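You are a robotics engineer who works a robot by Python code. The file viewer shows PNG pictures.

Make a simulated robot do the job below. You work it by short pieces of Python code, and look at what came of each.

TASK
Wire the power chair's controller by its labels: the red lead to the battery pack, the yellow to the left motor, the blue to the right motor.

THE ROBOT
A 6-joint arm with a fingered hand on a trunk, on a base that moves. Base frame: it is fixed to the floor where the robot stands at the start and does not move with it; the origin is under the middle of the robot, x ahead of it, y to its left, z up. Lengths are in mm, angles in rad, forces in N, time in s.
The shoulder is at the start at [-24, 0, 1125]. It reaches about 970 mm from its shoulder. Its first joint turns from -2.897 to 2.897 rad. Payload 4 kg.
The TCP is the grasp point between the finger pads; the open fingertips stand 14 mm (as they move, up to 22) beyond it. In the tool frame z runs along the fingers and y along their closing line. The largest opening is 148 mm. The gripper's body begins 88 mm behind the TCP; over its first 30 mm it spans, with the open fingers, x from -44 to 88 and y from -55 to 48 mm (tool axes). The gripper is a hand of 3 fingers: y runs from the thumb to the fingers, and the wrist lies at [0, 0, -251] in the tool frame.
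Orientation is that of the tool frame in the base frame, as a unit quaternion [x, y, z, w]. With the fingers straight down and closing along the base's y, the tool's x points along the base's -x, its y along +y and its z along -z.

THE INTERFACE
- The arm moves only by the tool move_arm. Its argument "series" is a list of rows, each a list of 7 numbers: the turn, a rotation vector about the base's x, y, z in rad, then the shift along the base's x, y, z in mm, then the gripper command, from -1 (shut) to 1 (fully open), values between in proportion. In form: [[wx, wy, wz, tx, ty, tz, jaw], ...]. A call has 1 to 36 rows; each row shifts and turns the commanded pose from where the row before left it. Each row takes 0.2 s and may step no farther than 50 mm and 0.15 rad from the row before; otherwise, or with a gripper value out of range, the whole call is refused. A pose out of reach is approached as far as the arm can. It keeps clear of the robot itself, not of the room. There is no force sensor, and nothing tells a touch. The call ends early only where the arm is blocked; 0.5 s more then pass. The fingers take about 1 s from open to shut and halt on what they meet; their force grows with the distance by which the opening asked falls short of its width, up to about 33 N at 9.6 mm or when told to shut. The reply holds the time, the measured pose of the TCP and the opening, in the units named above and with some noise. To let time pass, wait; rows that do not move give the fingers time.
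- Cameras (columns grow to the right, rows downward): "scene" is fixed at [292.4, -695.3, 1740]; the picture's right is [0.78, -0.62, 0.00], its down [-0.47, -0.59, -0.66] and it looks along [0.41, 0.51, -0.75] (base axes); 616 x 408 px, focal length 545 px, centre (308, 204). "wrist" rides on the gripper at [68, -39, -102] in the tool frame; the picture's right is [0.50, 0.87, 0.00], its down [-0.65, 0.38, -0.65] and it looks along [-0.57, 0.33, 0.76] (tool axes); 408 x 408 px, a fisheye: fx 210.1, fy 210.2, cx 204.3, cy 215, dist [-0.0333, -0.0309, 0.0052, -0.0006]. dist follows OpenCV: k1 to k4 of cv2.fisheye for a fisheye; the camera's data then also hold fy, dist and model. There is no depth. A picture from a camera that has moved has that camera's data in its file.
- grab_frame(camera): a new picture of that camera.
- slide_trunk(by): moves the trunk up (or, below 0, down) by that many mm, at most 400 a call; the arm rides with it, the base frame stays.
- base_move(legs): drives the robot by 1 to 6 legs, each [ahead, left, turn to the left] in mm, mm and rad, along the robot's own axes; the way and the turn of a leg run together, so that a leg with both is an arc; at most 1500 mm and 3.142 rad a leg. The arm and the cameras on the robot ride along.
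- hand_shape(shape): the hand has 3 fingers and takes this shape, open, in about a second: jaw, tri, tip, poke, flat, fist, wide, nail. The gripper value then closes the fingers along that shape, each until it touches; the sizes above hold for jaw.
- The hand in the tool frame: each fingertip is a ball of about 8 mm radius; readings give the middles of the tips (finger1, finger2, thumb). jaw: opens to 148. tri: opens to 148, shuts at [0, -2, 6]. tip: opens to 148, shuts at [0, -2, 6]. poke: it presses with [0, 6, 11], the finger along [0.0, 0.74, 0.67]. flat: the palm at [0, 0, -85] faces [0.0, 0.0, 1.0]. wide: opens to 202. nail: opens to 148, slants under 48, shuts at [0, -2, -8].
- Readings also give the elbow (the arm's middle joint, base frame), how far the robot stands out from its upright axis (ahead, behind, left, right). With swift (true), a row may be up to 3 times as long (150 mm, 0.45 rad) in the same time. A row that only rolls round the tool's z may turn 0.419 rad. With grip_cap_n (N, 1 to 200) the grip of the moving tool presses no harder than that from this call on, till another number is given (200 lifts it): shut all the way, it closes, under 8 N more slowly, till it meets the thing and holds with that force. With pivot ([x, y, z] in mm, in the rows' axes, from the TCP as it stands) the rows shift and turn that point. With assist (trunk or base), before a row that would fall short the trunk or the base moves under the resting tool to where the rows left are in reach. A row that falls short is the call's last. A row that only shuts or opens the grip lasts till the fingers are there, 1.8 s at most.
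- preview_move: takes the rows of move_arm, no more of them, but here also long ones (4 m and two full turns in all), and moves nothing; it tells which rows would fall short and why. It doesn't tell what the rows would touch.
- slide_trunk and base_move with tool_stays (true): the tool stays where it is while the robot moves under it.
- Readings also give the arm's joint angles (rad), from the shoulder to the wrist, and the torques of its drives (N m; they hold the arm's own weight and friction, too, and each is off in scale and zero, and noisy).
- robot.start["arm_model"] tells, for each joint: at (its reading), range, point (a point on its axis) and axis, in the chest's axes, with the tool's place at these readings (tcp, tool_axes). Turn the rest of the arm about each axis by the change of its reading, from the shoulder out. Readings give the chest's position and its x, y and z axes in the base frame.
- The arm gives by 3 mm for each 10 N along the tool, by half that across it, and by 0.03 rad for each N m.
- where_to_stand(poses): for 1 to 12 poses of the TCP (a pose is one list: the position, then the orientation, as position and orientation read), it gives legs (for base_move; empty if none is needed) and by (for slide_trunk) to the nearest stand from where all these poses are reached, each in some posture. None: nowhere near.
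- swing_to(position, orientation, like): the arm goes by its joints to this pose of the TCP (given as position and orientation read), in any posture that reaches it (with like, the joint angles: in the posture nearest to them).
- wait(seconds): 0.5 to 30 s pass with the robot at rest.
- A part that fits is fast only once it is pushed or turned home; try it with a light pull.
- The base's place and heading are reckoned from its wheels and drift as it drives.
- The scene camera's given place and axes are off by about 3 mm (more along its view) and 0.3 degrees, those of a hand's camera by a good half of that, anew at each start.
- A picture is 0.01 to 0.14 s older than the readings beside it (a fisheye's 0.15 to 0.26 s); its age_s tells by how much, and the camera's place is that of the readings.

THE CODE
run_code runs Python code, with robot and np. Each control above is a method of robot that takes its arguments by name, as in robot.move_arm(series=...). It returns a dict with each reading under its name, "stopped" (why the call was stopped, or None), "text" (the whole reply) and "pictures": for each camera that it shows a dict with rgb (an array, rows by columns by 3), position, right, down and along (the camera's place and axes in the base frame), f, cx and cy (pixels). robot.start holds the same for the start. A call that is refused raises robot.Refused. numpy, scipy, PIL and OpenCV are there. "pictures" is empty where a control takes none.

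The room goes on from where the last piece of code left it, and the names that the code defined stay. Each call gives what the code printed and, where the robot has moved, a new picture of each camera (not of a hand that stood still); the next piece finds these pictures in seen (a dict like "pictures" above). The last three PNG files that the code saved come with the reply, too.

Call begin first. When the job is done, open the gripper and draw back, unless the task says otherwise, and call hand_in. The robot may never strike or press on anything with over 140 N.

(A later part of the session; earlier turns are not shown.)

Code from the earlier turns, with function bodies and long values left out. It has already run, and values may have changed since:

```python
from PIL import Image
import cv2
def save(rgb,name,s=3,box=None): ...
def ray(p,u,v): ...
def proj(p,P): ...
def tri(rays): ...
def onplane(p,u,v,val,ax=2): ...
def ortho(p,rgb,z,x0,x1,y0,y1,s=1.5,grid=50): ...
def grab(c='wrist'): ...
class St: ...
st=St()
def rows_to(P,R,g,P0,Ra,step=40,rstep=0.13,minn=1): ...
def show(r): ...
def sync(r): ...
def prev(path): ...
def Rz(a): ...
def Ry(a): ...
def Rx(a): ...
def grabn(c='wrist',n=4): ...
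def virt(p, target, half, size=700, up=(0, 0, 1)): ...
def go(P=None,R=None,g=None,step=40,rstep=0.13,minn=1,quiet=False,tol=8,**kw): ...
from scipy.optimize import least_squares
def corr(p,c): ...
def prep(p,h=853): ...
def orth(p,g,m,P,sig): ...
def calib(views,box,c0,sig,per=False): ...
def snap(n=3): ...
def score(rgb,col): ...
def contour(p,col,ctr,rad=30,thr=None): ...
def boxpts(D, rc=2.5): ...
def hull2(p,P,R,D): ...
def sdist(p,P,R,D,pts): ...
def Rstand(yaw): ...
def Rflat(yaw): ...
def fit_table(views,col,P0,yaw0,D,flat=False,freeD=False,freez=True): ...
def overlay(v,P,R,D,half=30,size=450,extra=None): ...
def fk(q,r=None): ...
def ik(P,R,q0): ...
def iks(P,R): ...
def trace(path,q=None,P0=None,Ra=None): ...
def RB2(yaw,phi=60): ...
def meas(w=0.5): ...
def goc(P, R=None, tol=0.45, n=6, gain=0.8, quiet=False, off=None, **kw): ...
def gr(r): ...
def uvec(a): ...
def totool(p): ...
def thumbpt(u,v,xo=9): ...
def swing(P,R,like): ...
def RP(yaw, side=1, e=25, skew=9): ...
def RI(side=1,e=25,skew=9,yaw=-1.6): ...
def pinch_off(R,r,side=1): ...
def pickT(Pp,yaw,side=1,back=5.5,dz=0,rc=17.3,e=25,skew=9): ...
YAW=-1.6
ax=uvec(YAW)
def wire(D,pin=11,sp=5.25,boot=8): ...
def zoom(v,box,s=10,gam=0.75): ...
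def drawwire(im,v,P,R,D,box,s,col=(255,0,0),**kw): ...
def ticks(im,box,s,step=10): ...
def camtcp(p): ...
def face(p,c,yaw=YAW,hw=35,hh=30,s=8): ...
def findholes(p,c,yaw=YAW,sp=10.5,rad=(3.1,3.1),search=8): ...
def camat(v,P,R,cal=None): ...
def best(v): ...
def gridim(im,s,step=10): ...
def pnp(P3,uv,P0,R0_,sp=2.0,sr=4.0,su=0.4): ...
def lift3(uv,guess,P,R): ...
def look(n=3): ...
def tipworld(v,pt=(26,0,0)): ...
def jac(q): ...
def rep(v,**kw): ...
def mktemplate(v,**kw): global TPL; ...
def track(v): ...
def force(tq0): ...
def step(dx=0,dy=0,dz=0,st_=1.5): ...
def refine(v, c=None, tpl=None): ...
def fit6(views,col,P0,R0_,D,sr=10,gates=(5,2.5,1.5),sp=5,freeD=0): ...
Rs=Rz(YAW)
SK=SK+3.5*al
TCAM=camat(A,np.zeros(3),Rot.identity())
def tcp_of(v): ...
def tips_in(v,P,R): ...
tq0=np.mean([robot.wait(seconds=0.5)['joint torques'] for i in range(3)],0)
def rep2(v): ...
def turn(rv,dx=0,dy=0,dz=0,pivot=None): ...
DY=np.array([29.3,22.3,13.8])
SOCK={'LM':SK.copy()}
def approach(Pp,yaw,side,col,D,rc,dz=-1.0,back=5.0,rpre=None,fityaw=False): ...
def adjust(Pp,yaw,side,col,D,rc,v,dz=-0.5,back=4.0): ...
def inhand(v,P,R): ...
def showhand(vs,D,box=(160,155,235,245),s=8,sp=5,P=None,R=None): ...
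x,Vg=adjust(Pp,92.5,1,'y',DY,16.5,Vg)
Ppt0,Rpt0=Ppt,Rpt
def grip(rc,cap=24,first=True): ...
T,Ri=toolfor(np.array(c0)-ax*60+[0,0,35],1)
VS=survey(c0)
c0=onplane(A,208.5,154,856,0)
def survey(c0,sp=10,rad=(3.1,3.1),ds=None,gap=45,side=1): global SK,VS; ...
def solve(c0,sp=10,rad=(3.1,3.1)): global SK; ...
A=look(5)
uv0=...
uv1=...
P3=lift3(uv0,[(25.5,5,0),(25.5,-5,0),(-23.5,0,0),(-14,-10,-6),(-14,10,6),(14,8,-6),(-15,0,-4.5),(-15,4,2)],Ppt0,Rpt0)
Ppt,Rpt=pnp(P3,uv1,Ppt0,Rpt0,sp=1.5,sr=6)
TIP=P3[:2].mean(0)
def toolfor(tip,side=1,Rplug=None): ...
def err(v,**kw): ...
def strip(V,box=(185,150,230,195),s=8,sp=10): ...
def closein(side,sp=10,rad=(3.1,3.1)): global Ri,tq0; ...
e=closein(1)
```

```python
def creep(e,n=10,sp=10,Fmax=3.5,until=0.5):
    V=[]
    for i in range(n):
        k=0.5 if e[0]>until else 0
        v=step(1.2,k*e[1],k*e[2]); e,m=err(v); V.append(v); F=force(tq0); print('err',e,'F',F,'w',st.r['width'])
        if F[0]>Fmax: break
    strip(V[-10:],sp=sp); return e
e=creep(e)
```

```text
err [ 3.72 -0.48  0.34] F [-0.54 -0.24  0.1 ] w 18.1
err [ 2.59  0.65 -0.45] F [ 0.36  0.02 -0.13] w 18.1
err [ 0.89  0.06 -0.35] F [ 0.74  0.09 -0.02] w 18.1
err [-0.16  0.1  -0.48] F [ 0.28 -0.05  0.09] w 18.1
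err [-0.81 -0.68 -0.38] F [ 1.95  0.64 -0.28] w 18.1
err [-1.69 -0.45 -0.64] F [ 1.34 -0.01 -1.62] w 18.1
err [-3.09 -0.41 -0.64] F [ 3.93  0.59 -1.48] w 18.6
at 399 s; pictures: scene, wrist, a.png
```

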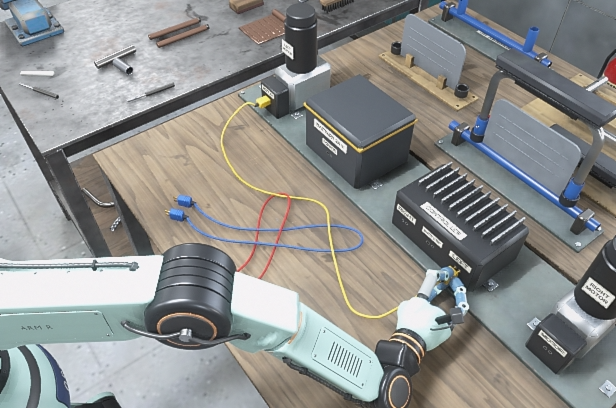

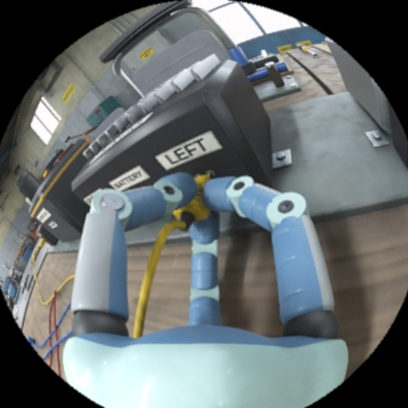

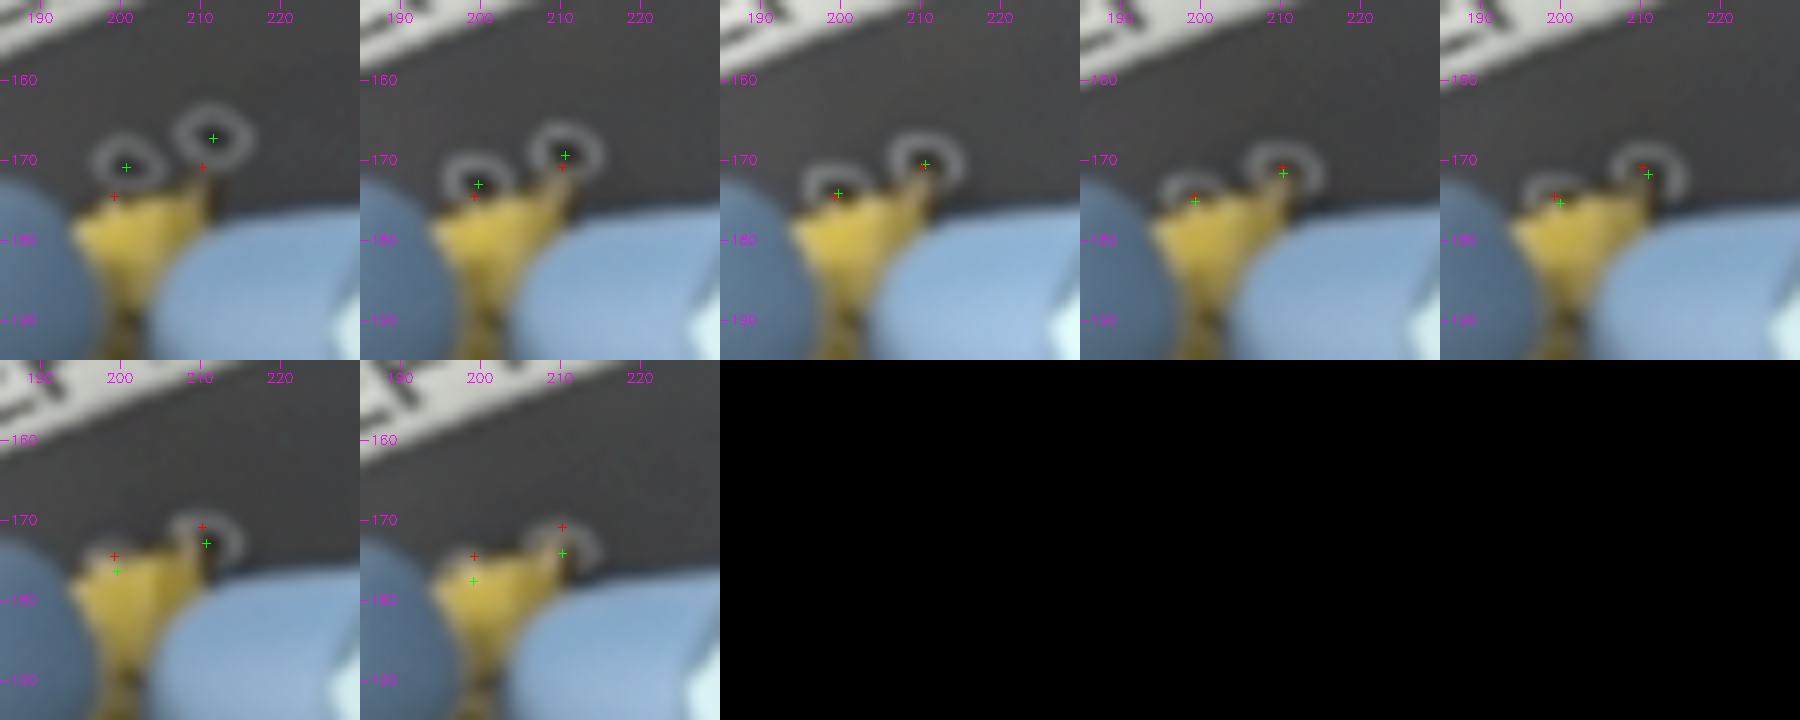

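```python
def push(n=5,dx=1.3,Fmax=14,k=0.1,sp=10,first=(0,0),bias=0.2):
    V=[]
    for i in range(n):
        F=force(tq0)
        d=first if i==0 else (np.clip(-(F[1]-bias*F[0])*k,-0.5,0.5),np.clip(-F[2]*k,-0.5,0.5))
        v=step(dx,*d); V.append(v); F=rep2(v)
        if F[0]>Fmax: break
    strip(V[-10:],box=(165,155,225,240),s=6,sp=sp); return V
V=push(6,first=(-0.7,0))
```

```text
tcp-SK [-29.61  -9.71   0.55] hole px [203.58 176.49] F [ 4.13  0.78 -1.99] w 18.6
tcp-SK [-28.98  -9.83   0.31] hole px [203.06 176.86] F [ 5.96  0.77 -2.5 ] w 19.0
tcp-SK [-26.94  -9.76   0.52] hole px [202.63 178.91] F [ 6.38  0.79 -1.44] w 18.9
tcp-SK [-26.61  -9.67   0.64] hole px [202.72 179.29] F [ 7.82  1.65 -1.16] w 19.0
tcp-SK [-26.06 -10.03   0.69] hole px [202.17 179.98] F [ 8.98  0.95 -1.22] w 19.0
tcp-SK [-25.16 -10.99   0.8 ] hole px [200.87 181.25] F [11.05 -0.24 -1.29] w 18.9
at 406 s; pictures: scene, wrist, a.png
```

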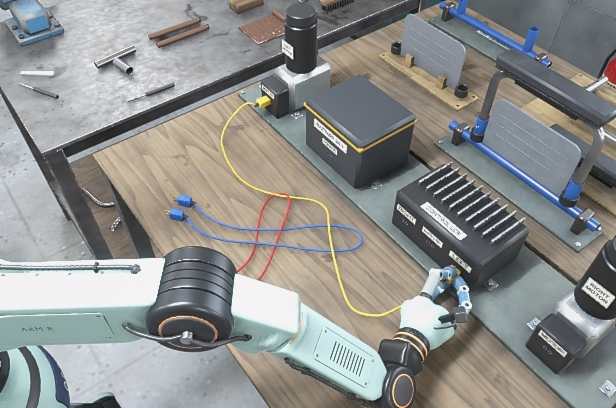

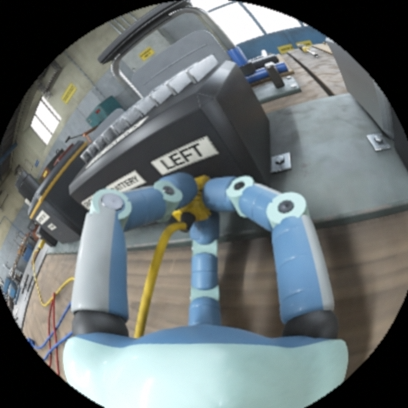

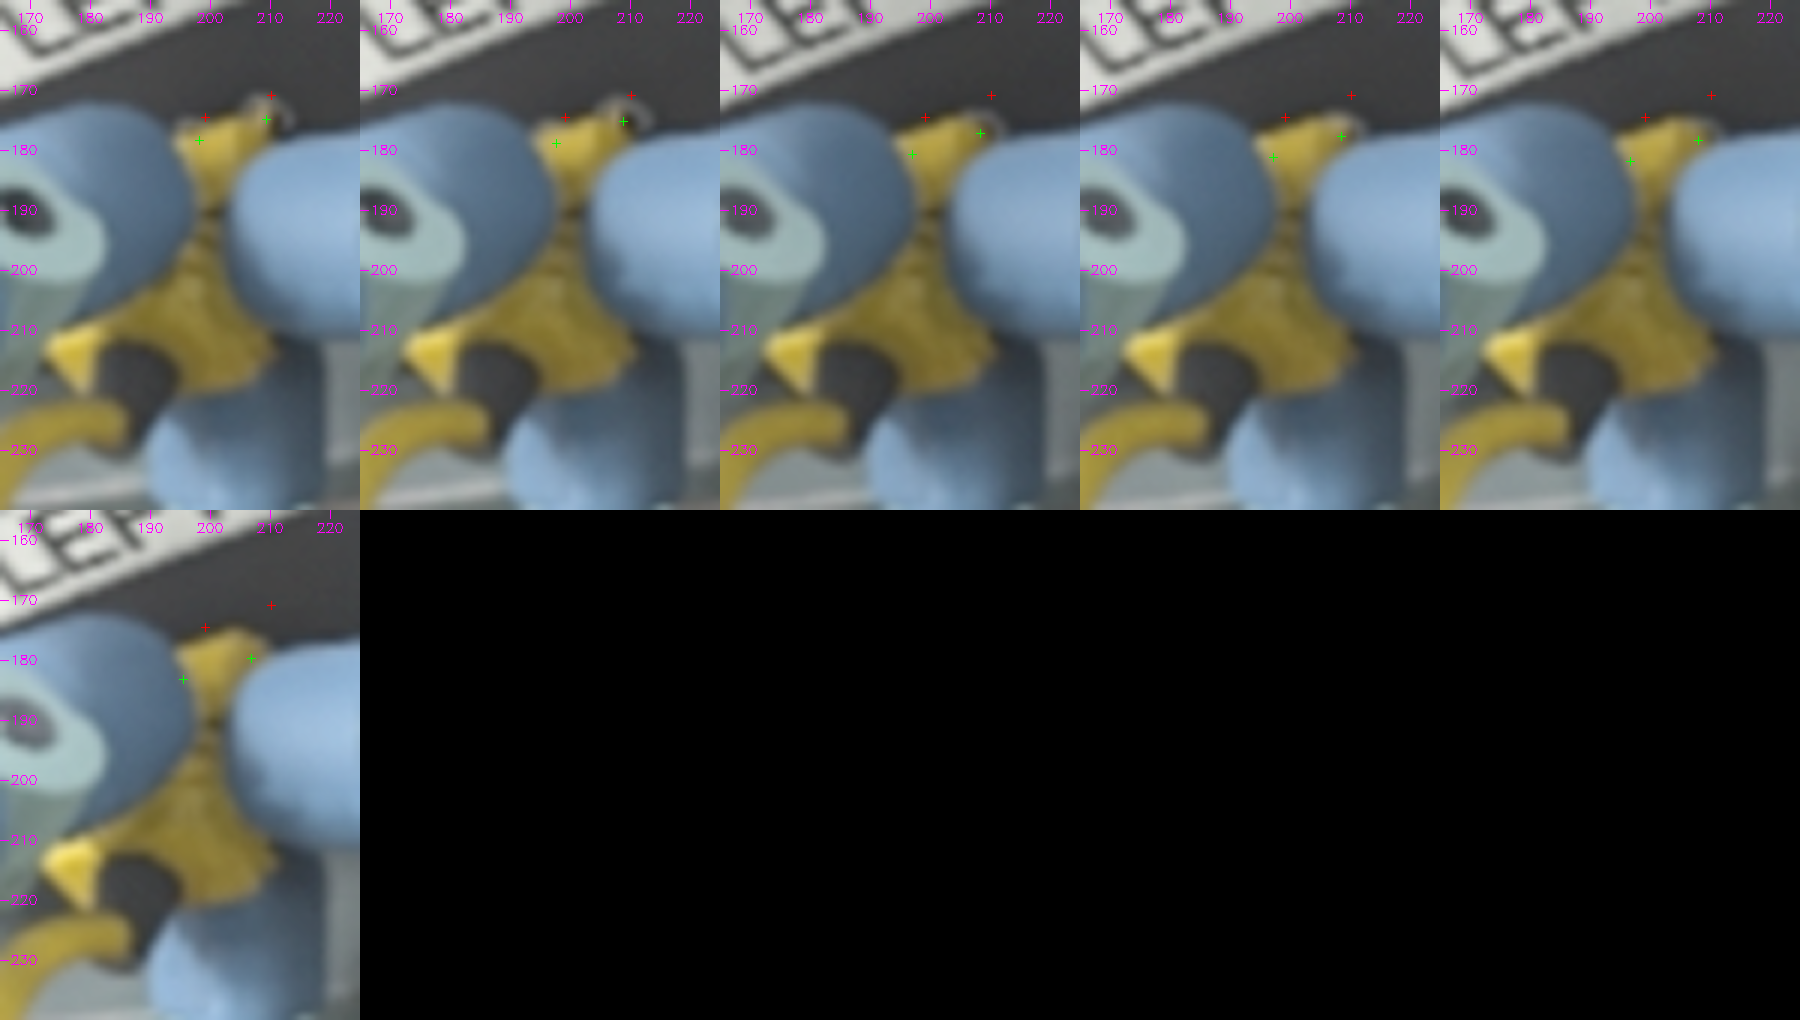

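```python
V=push(9,Fmax=22,first=(0.3,0.2))
```

```text
tcp-SK [-25.04 -10.59   0.81] hole px [201.28 181.23] F [12.99  1.19 -1.36] w 18.9
tcp-SK [-24.16 -10.72   0.82] hole px [200.85 182.11] F [15.38  1.11 -0.77] w 18.9
tcp-SK [-21.37 -10.18   0.45] hole px [200.23 184.24] F [11.58  0.92 -1.02] w 19.2
tcp-SK [-21.09 -10.18   0.55] hole px [200.21 184.62] F [11.95  1.19 -0.75] w 19.2
tcp-SK [-20.26  -9.92   0.37] hole px [200.08 185.17] F [14.28  0.85 -0.54] w 19.2
tcp-SK [-20.15  -9.9    0.5 ] hole px [200.16 185.39] F [16.19  1.11  0.75] w 19.2
tcp-SK [-19.92  -9.66   0.45] hole px [200.33 185.48] F [17.17  2.27  0.9 ] w 19.3
tcp-SK [-18.88 -10.17   0.45] hole px [199.37 186.7 ] F [20.36  2.27 -0.78] w 19.8
tcp-SK [-18.02 -10.41   0.63] hole px [198.93 187.81] F [19.8   3.06  0.61] w 19.7
at 417 s; pictures: scene, wrist, a.png
```

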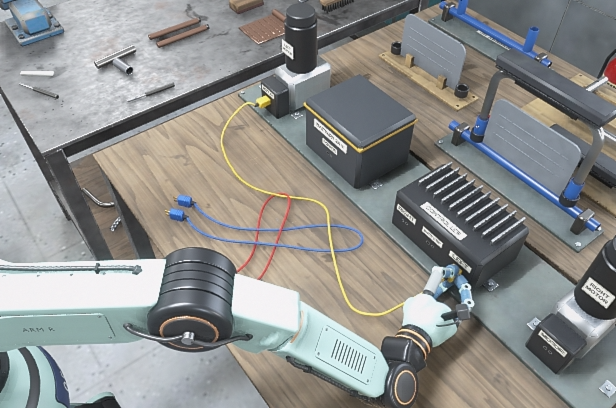

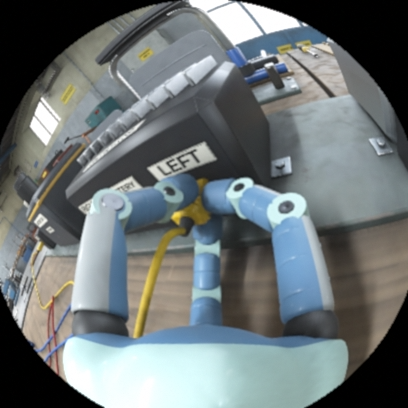

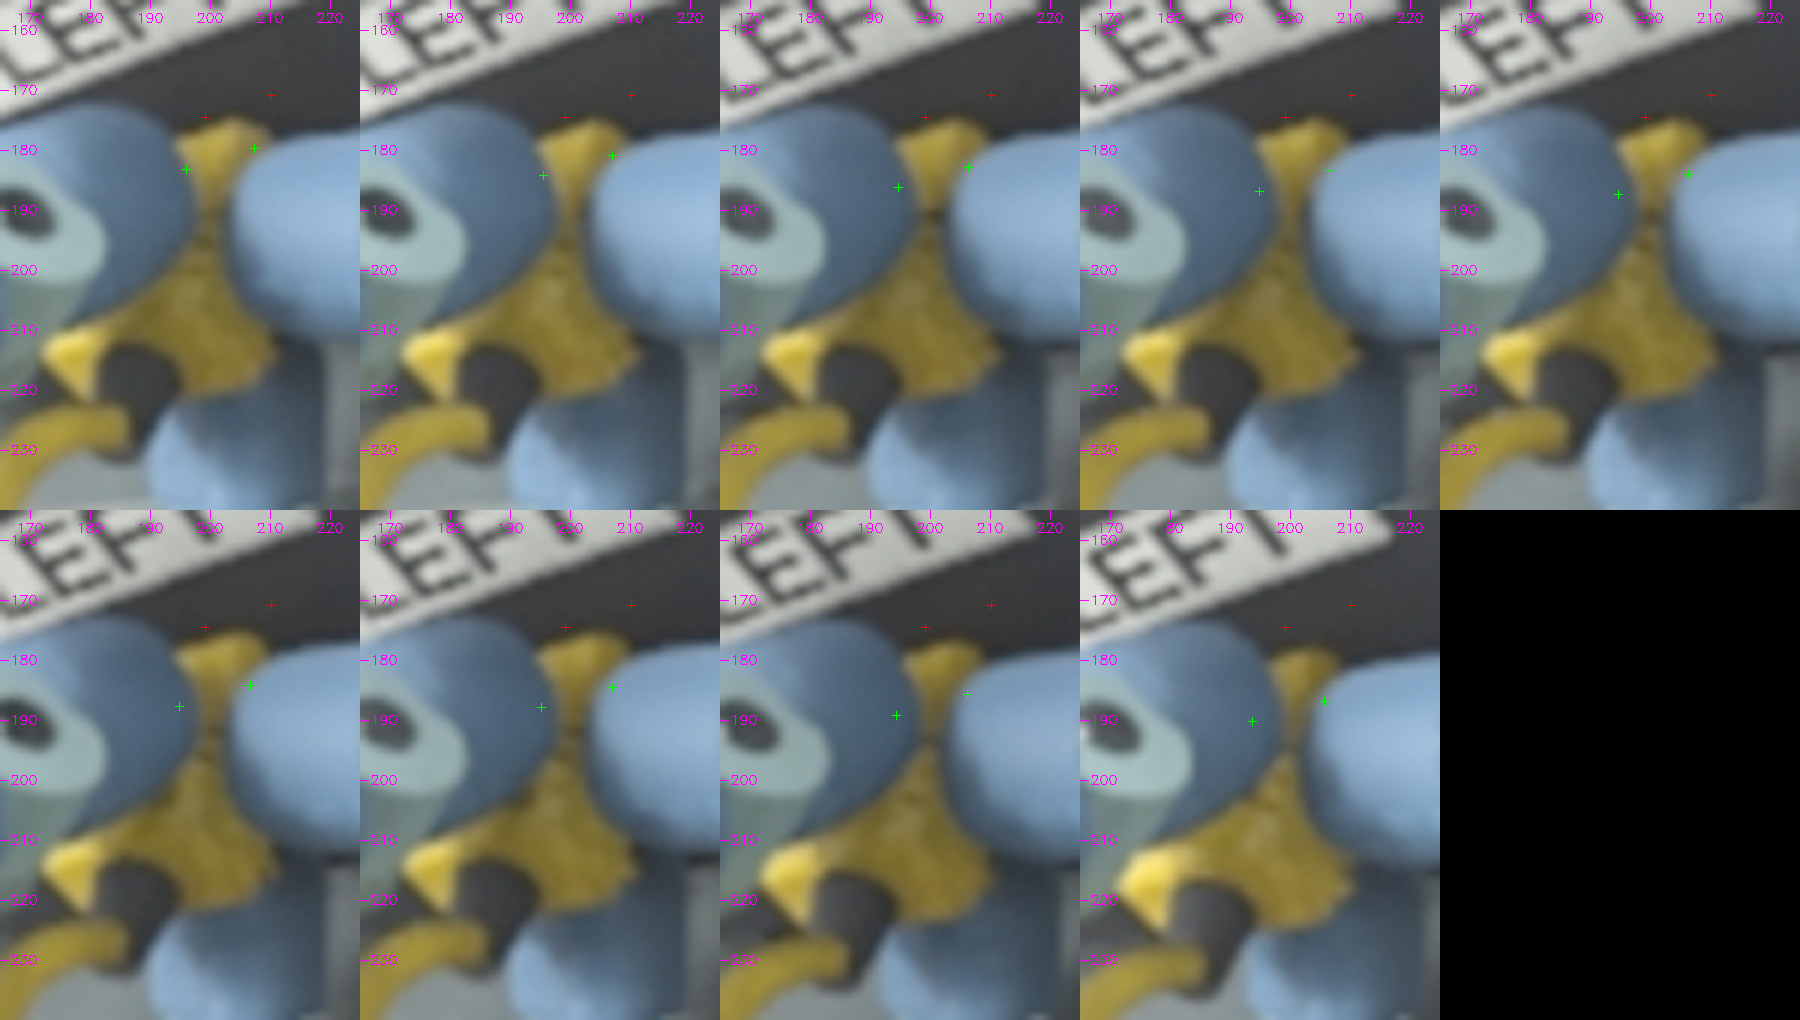

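```python
def finish(D,col,sp=10,pull=3.0,ropen=26):
    V=[]
    v=step(-max(0,force(tq0)[0]-3)/2.6); F=rep2(v); V.append(v)
    for i in range(8):
        if F[0]<-pull+0.8: break
        v=step(-1.1,np.clip(-F[1]*0.1,-0.4,0.4),np.clip(-F[2]*0.1,-0.4,0.4)); F=rep2(v)
    V.append(v)
    v=step(5); F=rep2(v); V.append(v)
    v=step(-max(0,F[0])/2.6); F=rep2(v)
    go(g=gr(ropen-5),quiet=True); robot.wait(seconds=0.5)
    go(g=gr(ropen),quiet=True); robot.wait(seconds=0.5)
    go(st.P-st.R.apply([0,0,1])*20,step=4,quiet=True); R4=refine(look())
    strip(V,box=(165,155,245,240),s=6,sp=sp)
    Image.fromarray(np.hstack([overlay(R4,SK-ax*D[0]/2,Rs,D,half=35,size=600),gridim(face(R4,SK,hw=30,hh=30,s=10),10,5)])).save('b.png')
finish(DY,'y'); SOCK['L']=SK.copy()
```

```text
tcp-SK [-18.49  -9.94   0.53] hole px [199.57 187.08] F [ 6.4   3.69 -1.08] w 19.6
tcp-SK [-18.64  -9.82   0.57] hole px [199.79 186.93] F [ 4.54  4.86 -0.99] w 19.6
tcp-SK [-18.79  -9.87   0.62] hole px [199.82 186.84] F [ 3.62  4.12 -0.93] w 19.2
tcp-SK [-18.99  -9.78   0.84] hole px [200.17 186.83] F [0.26 3.97 0.32] w 19.1
tcp-SK [-19.14  -9.85   0.75] hole px [200.07 186.61] F [-1.09  3.05 -0.71] w 19.1
tcp-SK [-19.46  -9.8    0.85] hole px [200.3  186.37] F [-4.64  2.95  0.13] w 18.9
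tcp-SK [-18.99 -10.2    1.02] hole px [199.81 187.14] F [3.79 1.4  1.27] w 19.2
tcp-SK [-19.03 -10.1    1.03] hole px [199.96 187.08] F [2.46 2.39 1.34] w 19.2
at 430 s; pictures: scene, wrist, a.png, b.png
```

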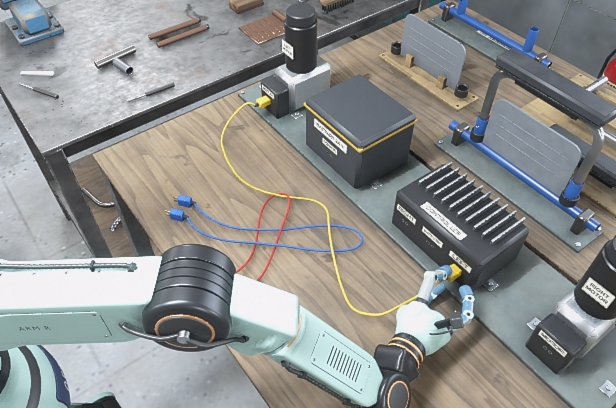

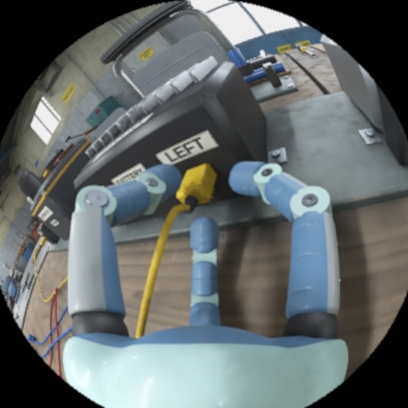

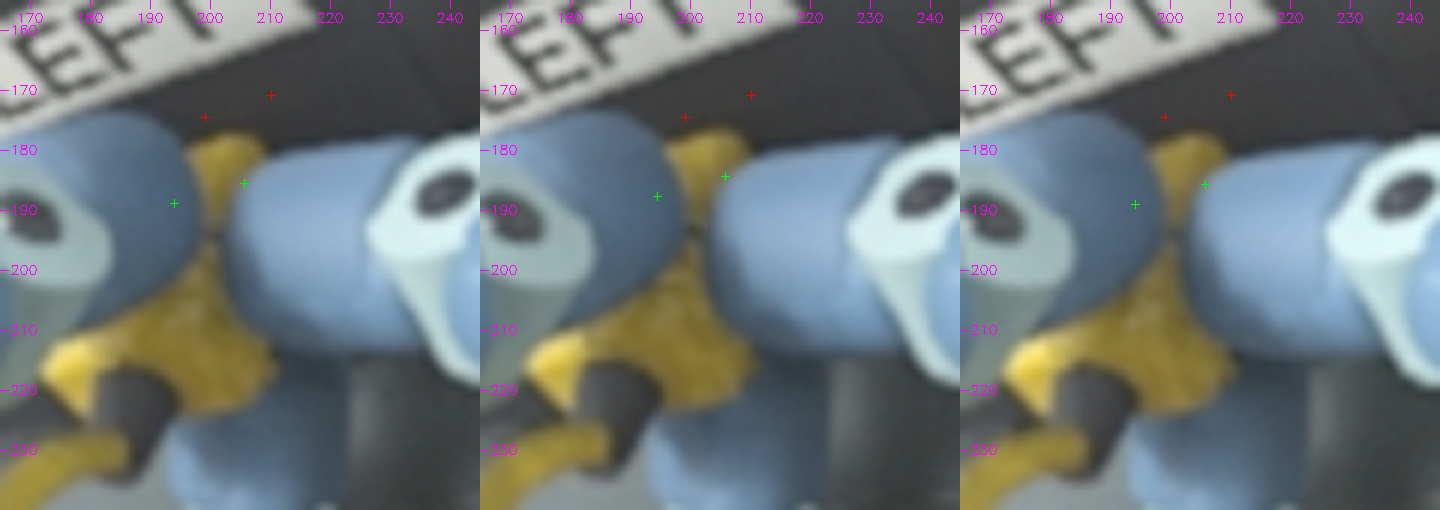

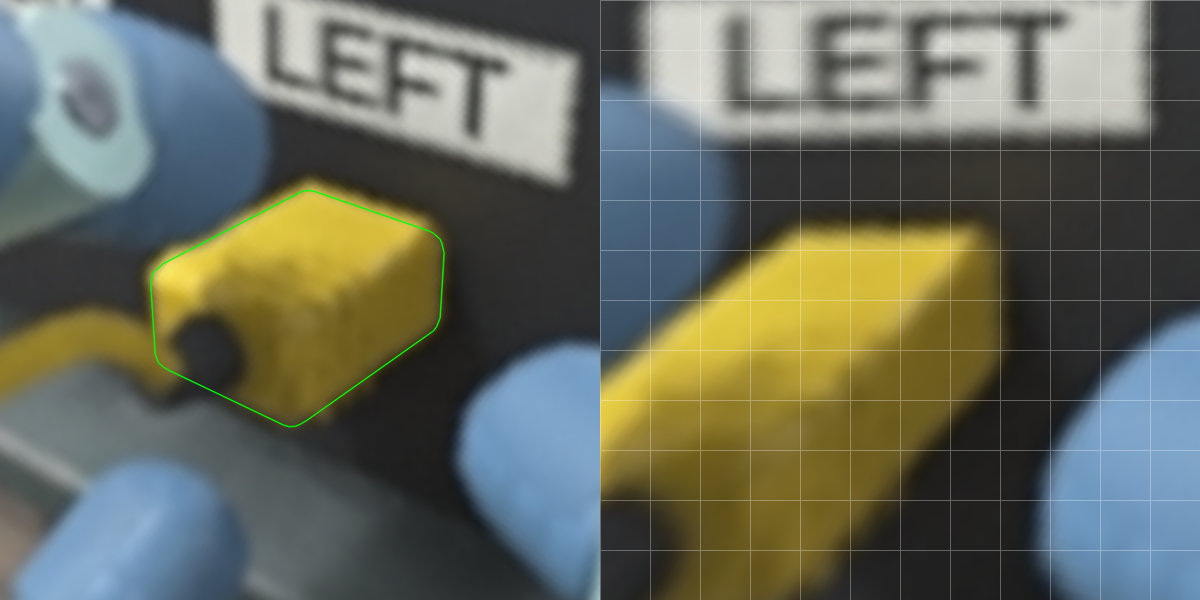

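```python
go(st.P-st.R.apply([0,0,1])*45+[0,0,3],step=8)
go(st.P+[-20,0,100],step=15)
trace([([680,-350,1060],RP(20,1)),([600,-150,1060],RP(90,1))])
go([680,-350,1060],RP(20,1)); go([600,-150,1060],RP(90,1))
S=grabn('scene'); Image.fromarray(ortho(S,S['rgb'],854,420,1000,-750,350,1.5)).save('a.png')
r=robot.base_move(legs=[[0,-200,0]]); print(r['text']); sync(r)
```

```text
t 431.3 pos [777.7, -447.7, 913.0] dP [ 1.13 -0.43 -2.01] dR [ 1. -3.  0.] w 36.4 stop None
t 433.2 pos [754.2, -445.4, 1013.8] dP [-2.37  1.87 -1.21] dR [ 1. -1. -1.] w 36.4 stop None
[ 680. -350. 1060.] [ 0.7   0.45  1.97  1.91  0.89 -1.41] maxstep 0.15 
[ 600. -150. 1060.] [ 0.54  0.59  1.67  1.05  1.54 -1.42] maxstep 0.1 
t 436.3 pos [676.9, -351.1, 1060.5] dP [-3.1 -1.1  0.5] dR [-2.  0.  2.] w 36.3 stop None
t 438.7 pos [598.5, -150.1, 1058.6] dP [-1.5 -0.1 -1.4] dR [-1. -4.  2.] w 36.4 stop None
time_s: 441.3
position: [599.6, -341.3, 1059.7]
orientation: [0.476, 0.696, 0.485, -0.231]
width: 36.4
shape: tri
fingertips: [[22.9, 12.9, 6.7], [-21.9, 13.2, 4.8], [0.4, -24.7, 6.4]]
joint angles: [0.541, 0.583, 0.0, 1.684, 1.054, 1.539, -1.426]
joint torques: [-0.19, -20.6, 0.09, -4.38, 0.47, 0.97, 0.12]
elbow: [344.6, -415.7, 1388.5]
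trunk travel left (down, up): [-276.0, 41.0]
robot x, y, heading: [126.8, -297.7, 0.0]
stands out: [528.0, 277.0, 361.0, 328.0]
chest position: [72.9, -294.9, 1130.8]
chest axes: [[0.9913, 0.0014, -0.1313], [-0.0013, 1.0, 0.0003], [0.1313, -0.0001, 0.9913]]
at 441 s; pictures: scene, wrist, a.png
```

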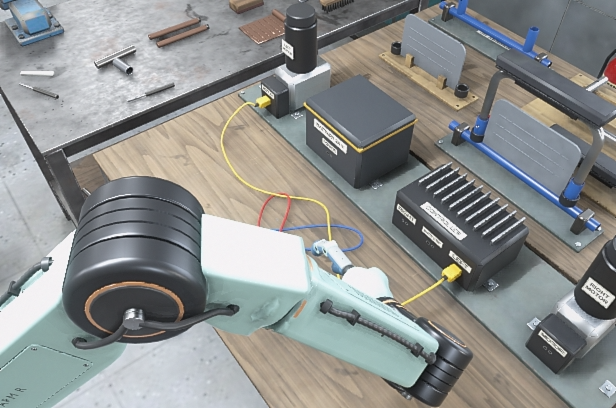

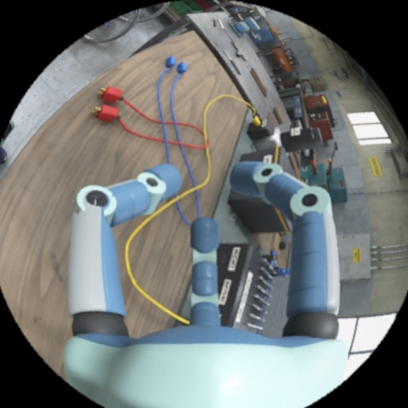

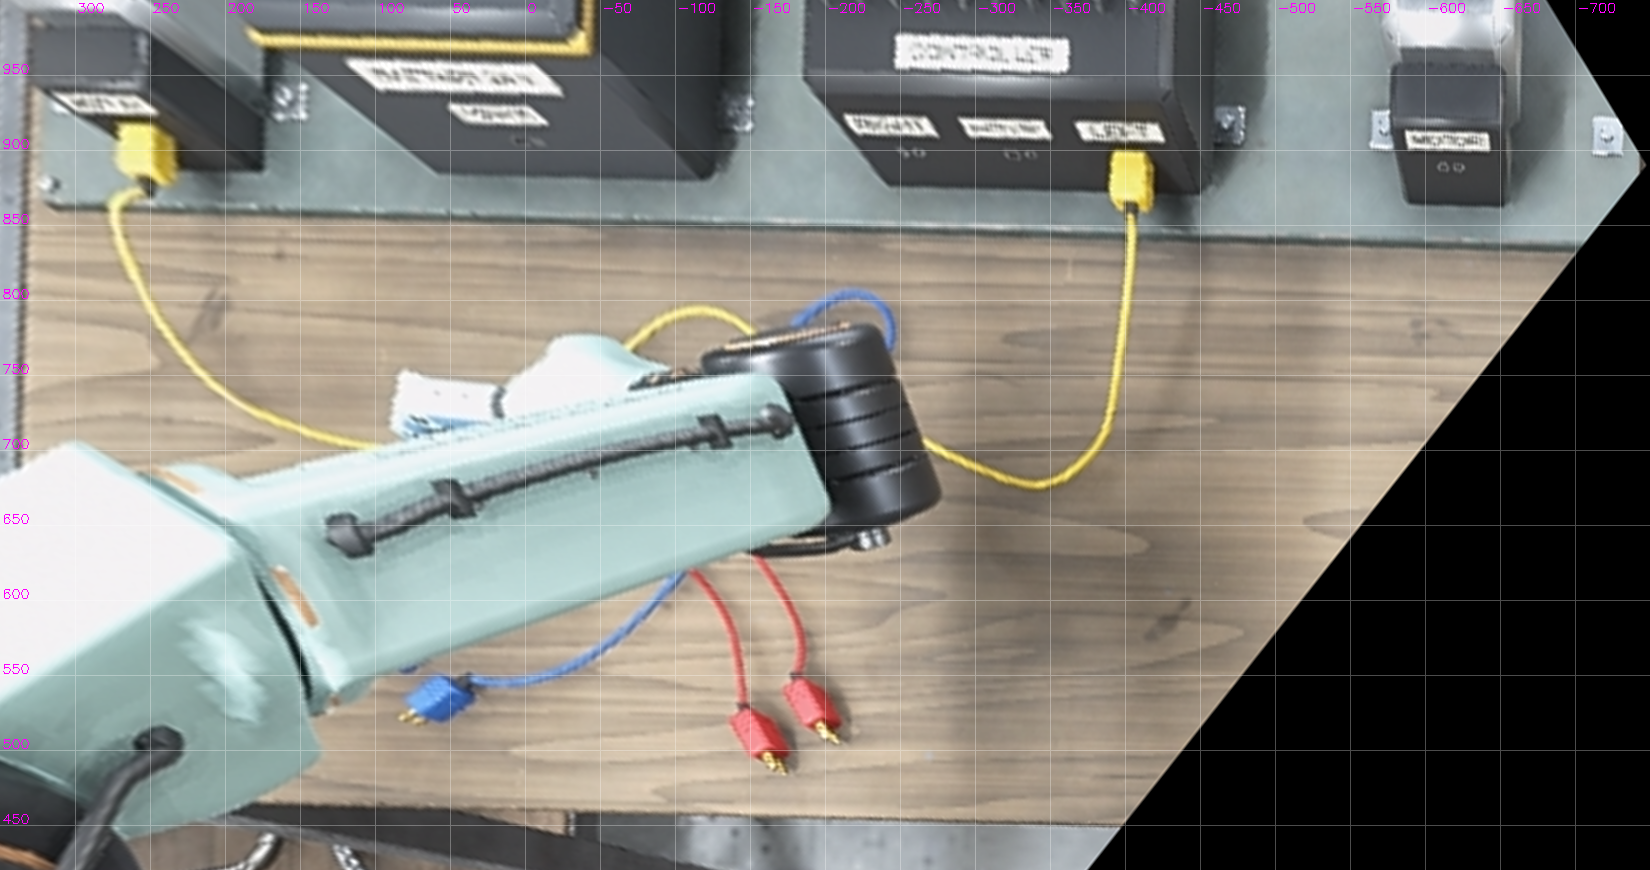

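```python
T,Rb=pickT(np.array([531,50,862.5]),124,1)
trace([(T+[0,0,90],Rb),(T,Rb),(T+[0,0,100],Rb),([680,-200,980],RP(50,1)),([740,-480,960],RP(0,1)),([790,-625,925],RI(1)),([833,-628,906],RI(1,22,5))]);
go(T+[0,0,90],Rb,g=gr(32)); A0=look()
x,e,k=fit_table([A0],'b',[531,50,862.5],124,DY,freez=False); print(x,e,k)
T,Rb=pickT(x[:3],124,1)
go(T+[0,0,40],step=10); A=look()
x,e,k=fit_table([A],'b',x[:3],124,DY,freez=False); print(x,e,k)
Image.fromarray(np.hstack([overlay(A0,x[:3],Rstand(x[3]),x[4:],half=45,size=600),overlay(A,x[:3],Rstand(x[3]),x[4:],half=45,size=600),ortho(A,A['rgb'],873,500,560,20,80,10,10)])).save('a.png')
```

```text
[534.83  43.83 962.88] [-0.24  0.77  1.64  1.14  1.3  -1.47] maxstep 0.07 
[534.83  43.83 872.88] [-0.24  0.96  1.57  1.17  1.25 -1.58] maxstep 0.02 
[534.83  43.83 972.88] [-0.24  0.75  1.64  1.14  1.3  -1.45] maxstep 0.02 
[ 680. -200.  980.] [ 0.13  0.53  2.14  2.13  0.94 -1.77] maxstep 0.11 
[ 740. -480.  960.] [ 0.35  0.62  2.04  2.88  0.79 -1.95] maxstep 0.07 BAD
[ 790. -625.  925.] [0.73 1.2  1.12 1.86 1.24 0.28] maxstep 0.22 
[ 833. -628.  906.] [0.68 1.33 0.91 1.96 1.19 0.28] maxstep 0.02 
t 444.0 pos [537.4, 43.5, 963.5] dP [ 2.57 -0.33  0.62] dR [-3.  2. -2.] w 47.0 stop None
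[530.55  49.21 862.5  106.65  29.3   22.3   13.8 ] 0.7179188808053089 55
t 446.1 pos [533.5, 44.4, 910.7] dP [-0.88  1.37 -2.18] dR [-1.  1. -2.] w 47.0 stop None
[530.08  53.8  862.5  129.84  29.3   22.3   13.8 ] 0.5146518118138625 85
at 447 s; pictures: scene, wrist, a.png
```

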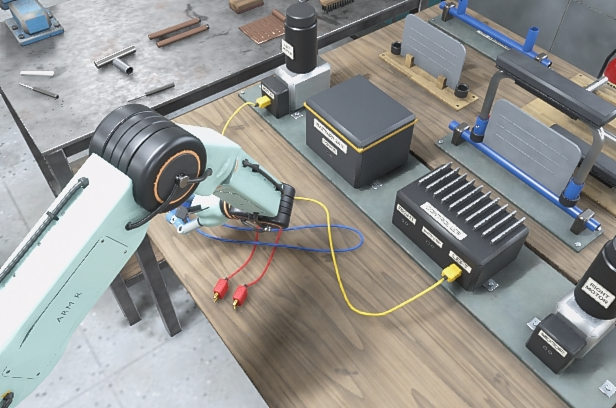

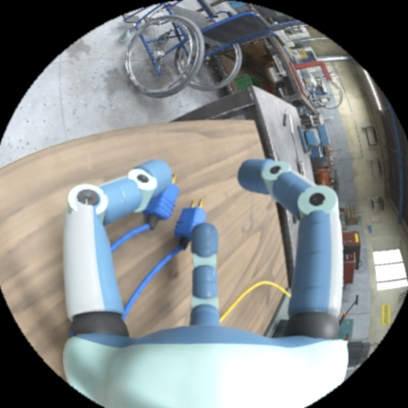

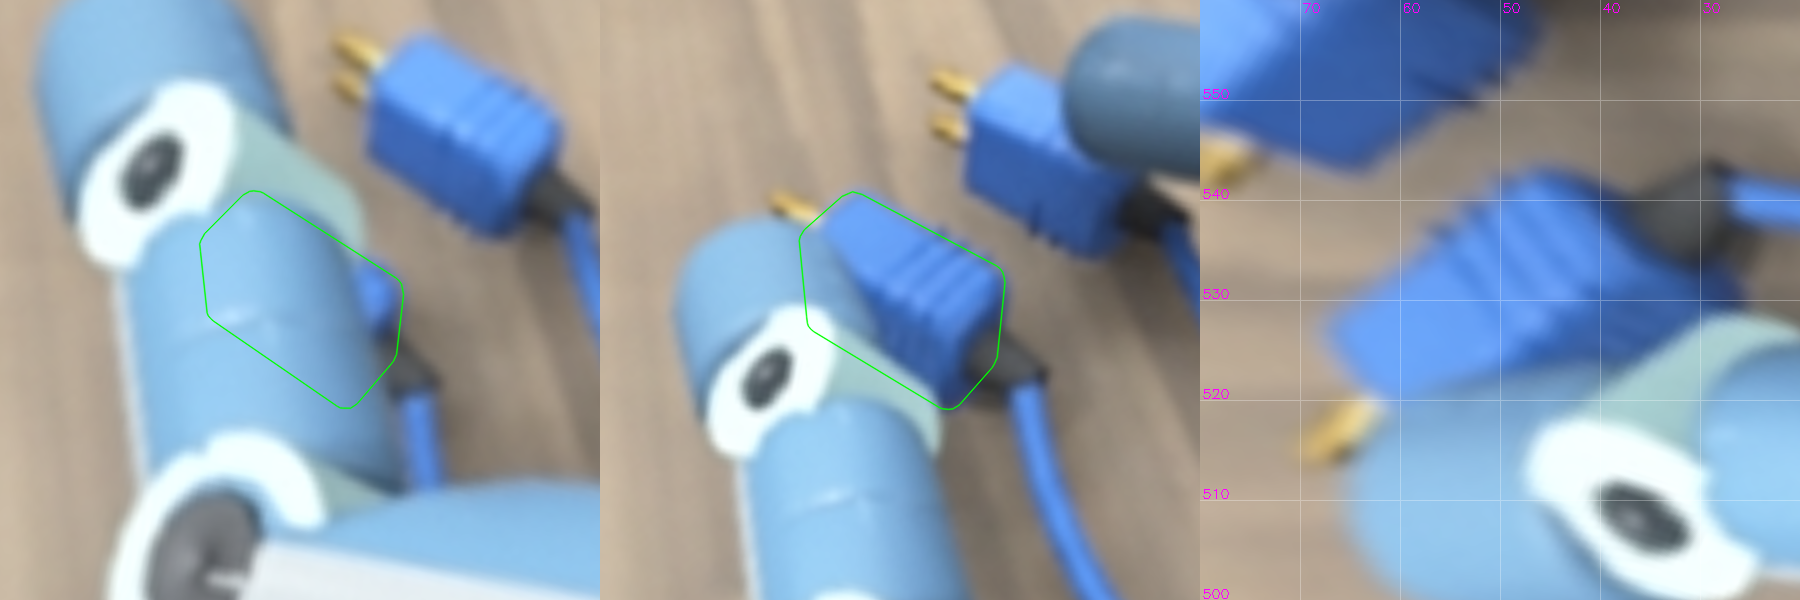

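```python
def score(rgb,col):
    x=rgb.astype(np.float32); R_,G,B=x[...,0],x[...,1],x[...,2]; s=x.sum(-1)+30
    if col=='r': return (R_-np.maximum(G,B))/s, 0.17
    if col=='b': return (B-G)/s, 0.115
    return (np.minimum(R_,G)-B)/s, 0.14
go(st.P+uvec(124+90)*18+[0,0,-3],step=10); A=look()
x,e,k=fit_table([A],'b',[530,52,862.5],125,DY,freez=False); print(x,e,k)
sc,t=score(A['rgb'],'b')
Image.fromarray(np.hstack([overlay(A,x[:3],Rstand(x[3]),x[4:],half=45,size=600),ortho(A,A['rgb'],873,500,560,20,80,10,10),cv2.resize(np.dstack([(sc>t)[140:260,140:260].astype(np.uint8)*255]*3),(600,600))])).save('a.png')
```

```text
t 447.5 pos [517.6, 34.0, 909.8] dP [-1.85  1.03 -0.08] dR [-1.  1. -2.] w 47.0 stop None
[530.47  54.84 862.5  122.46  29.3   22.3   13.8 ] 0.4354695372676938 101
at 448 s; pictures: scene, wrist, a.png
```

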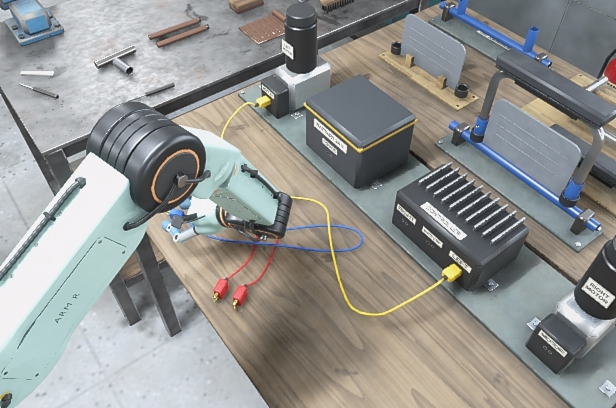

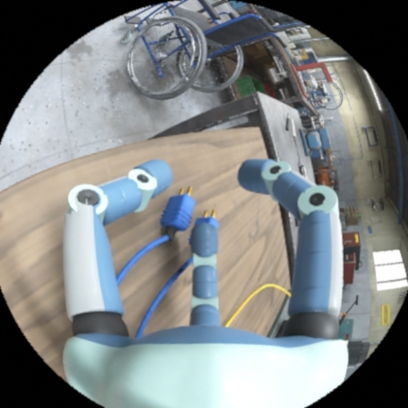

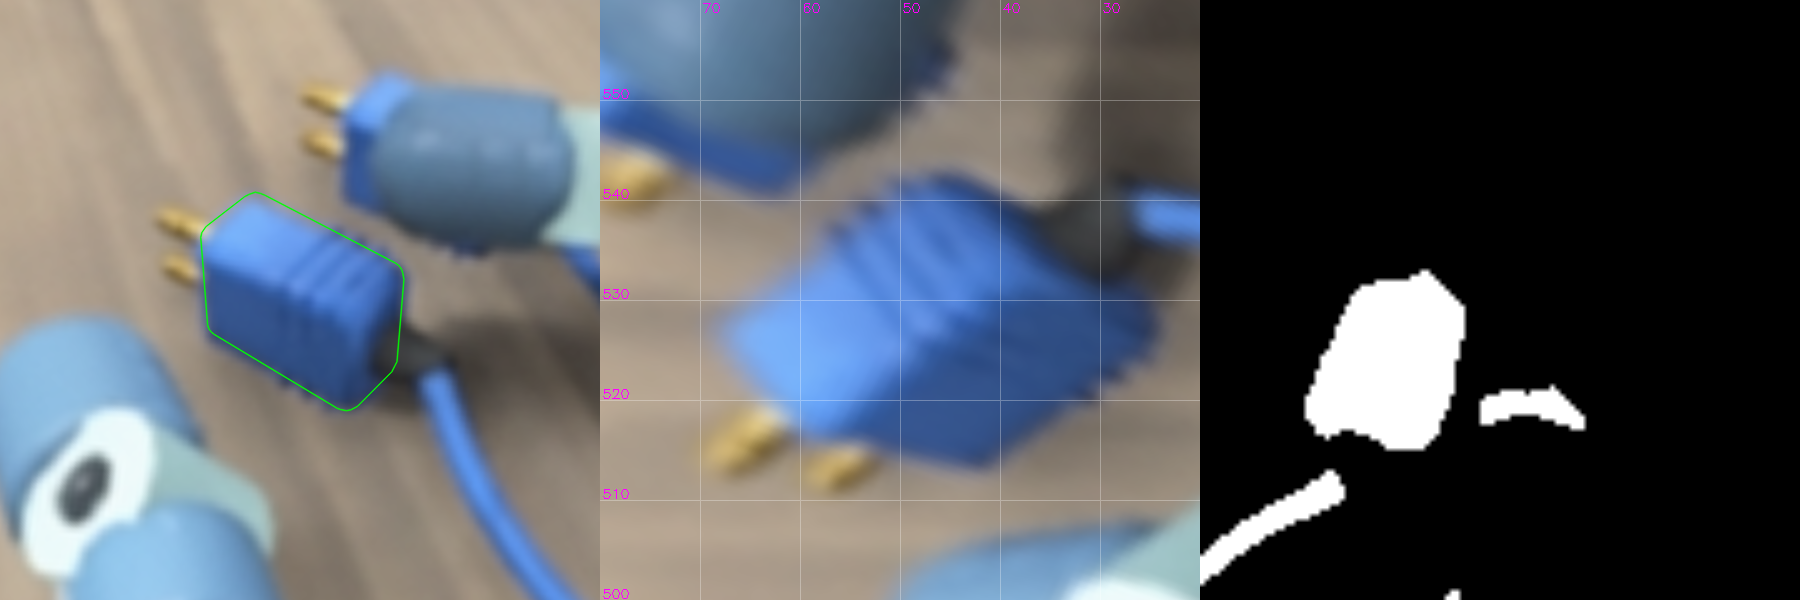

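```python
def approach(Pp,yaw,side,col,D,rc,dz=-0.5,back=4.5,rpre=None):
    rpre=rpre or rc+5.5
    T,Rb=pickT(Pp,yaw,side,back=back,dz=dz,rc=rc)
    go(T+[0,0,30],Rb,g=gr(rpre),step=10,quiet=True); robot.wait(seconds=0.7)
    go(T+[0,0,14],step=5,quiet=True); go(T+[0,0,3],step=3,quiet=True); v=look(4)
    x,e,k=fit_table([v],col,Pp,yaw,D,freez=False); print('fit',x[:4],e,k)
    print('tips in plug frame',tips_in(v,x[:3],Rstand(x[3])),st.r['joint torques'])
    box=(155,150,255,250)
    Image.fromarray(ticks(drawwire(zoom(v,box,8),v,x[:3],Rstand(x[3]),D,box,8,sp=5),box,8)).save('a.png')
    return x,v
x,Vg=approach(x[:3].copy(),123.3,1,'b',DY,16.5)
```

```text
fit [530.78  51.58 862.5  131.8 ] 0.62773256736447 117
tips in plug frame [[ 10.8   30.41   4.52]
 [ -8.01   0.06  17.84]
 [  2.63   0.79 -17.35]] [-2.39, -22.99, 0.11, -2.9, 0.07, 0.93, 0.12]
at 452 s; pictures: scene, wrist, a.png
```

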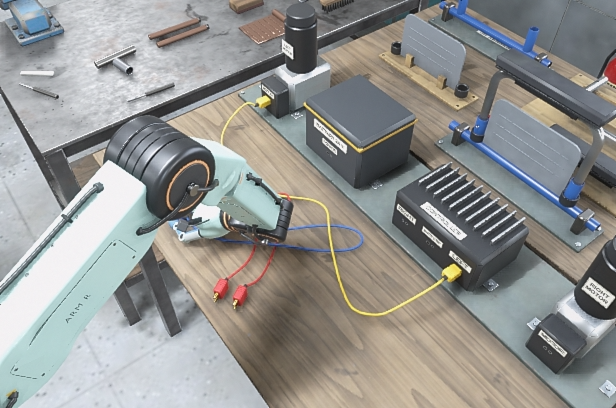

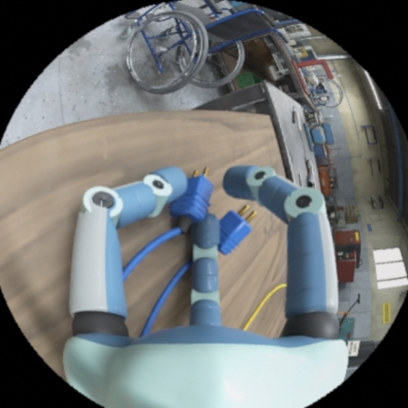

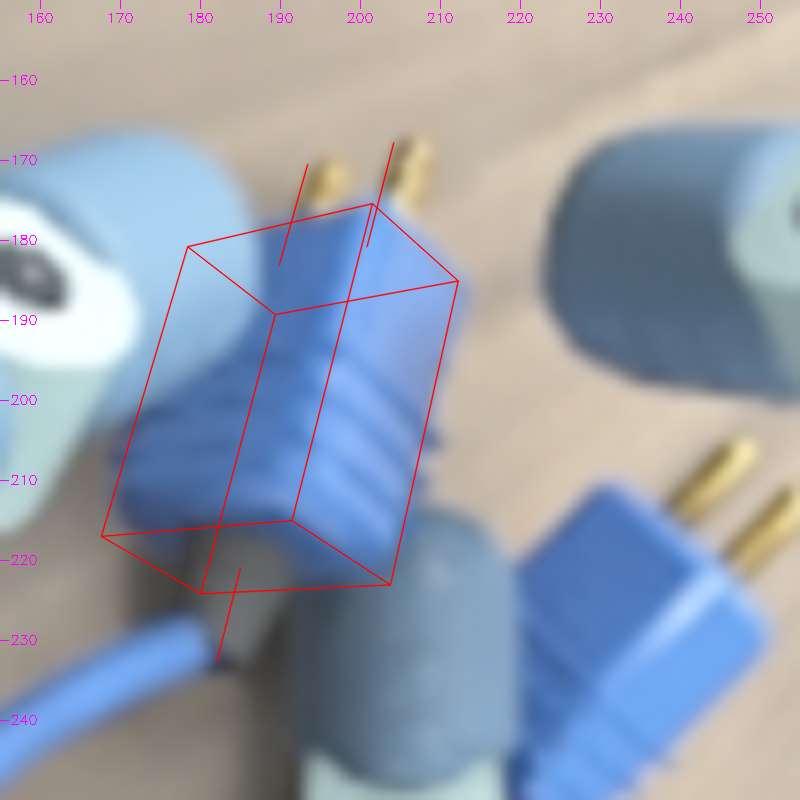

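```python
PY=np.array([(25.4,5,0.2),(25.4,-5,0.2),(-23.2,-0.3,-0.5),(-14.24,-9.85,-5.62),(-14.68,9.35,5.85),(13.72,7.62,-6.1),(13.9,10,6)])
def pnp_table(v,P3,uv,P0,yaw0):
    res=lambda x:(proj(v,Rstand(x[2]).apply(P3)+[x[0],x[1],P0[2]])-uv).ravel()
    s=least_squares(res,[P0[0],P0[1],yaw0],loss='soft_l1',f_scale=0.7); print('table pnp',s.x,s.fun.round(1))
    return np.array([s.x[0],s.x[1],P0[2],s.x[2]])
x=pnp_table(Vg,PY,np.array([(207.1,167.3),(196.2,170),(180.6,230),(170,212.5),(201.9,222.5),(202.5,174.6),(213.5,186.2)]),x[:3],125)
def settle(x,v,side,rc,dz=-0.5,back=4.5,skew=10.5):
    T,Rb=pickT(x[:3],x[3],side,back=back,dz=dz,rc=rc,skew=skew)
    go(st.P+T-tcp_of(v)[0],Rb,step=3,rstep=0.03,quiet=True); v2=look(4)
    print('tips in plug frame',tips_in(v2,x[:3],Rstand(x[3])),st.r['joint torques'])
    return v2
Vg=settle(x,Vg,1,16.5)
Ppt,Rpt=inhand(Vg,x[:3],Rstand(x[3])); Ppt0,Rpt0=Ppt,Rpt
showhand([Vg],DY,s=9)
```

```text
table pnp [530.    53.78 127.39] [ 0.1  0.8  0.3  0.7  0.3 -0.6 -0.4  1.4  0.2 -1.2 -1.8  0.3  0.  -1.7]
tips in plug frame [[  8.64  26.99   2.65]
 [ -8.69  -1.62  17.52]
 [ -2.12  -2.63 -18.06]] [-2.9, -21.68, 0.24, -2.75, 0.03, 0.09, 0.18]
at 454 s; pictures: scene, wrist, a.png
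```

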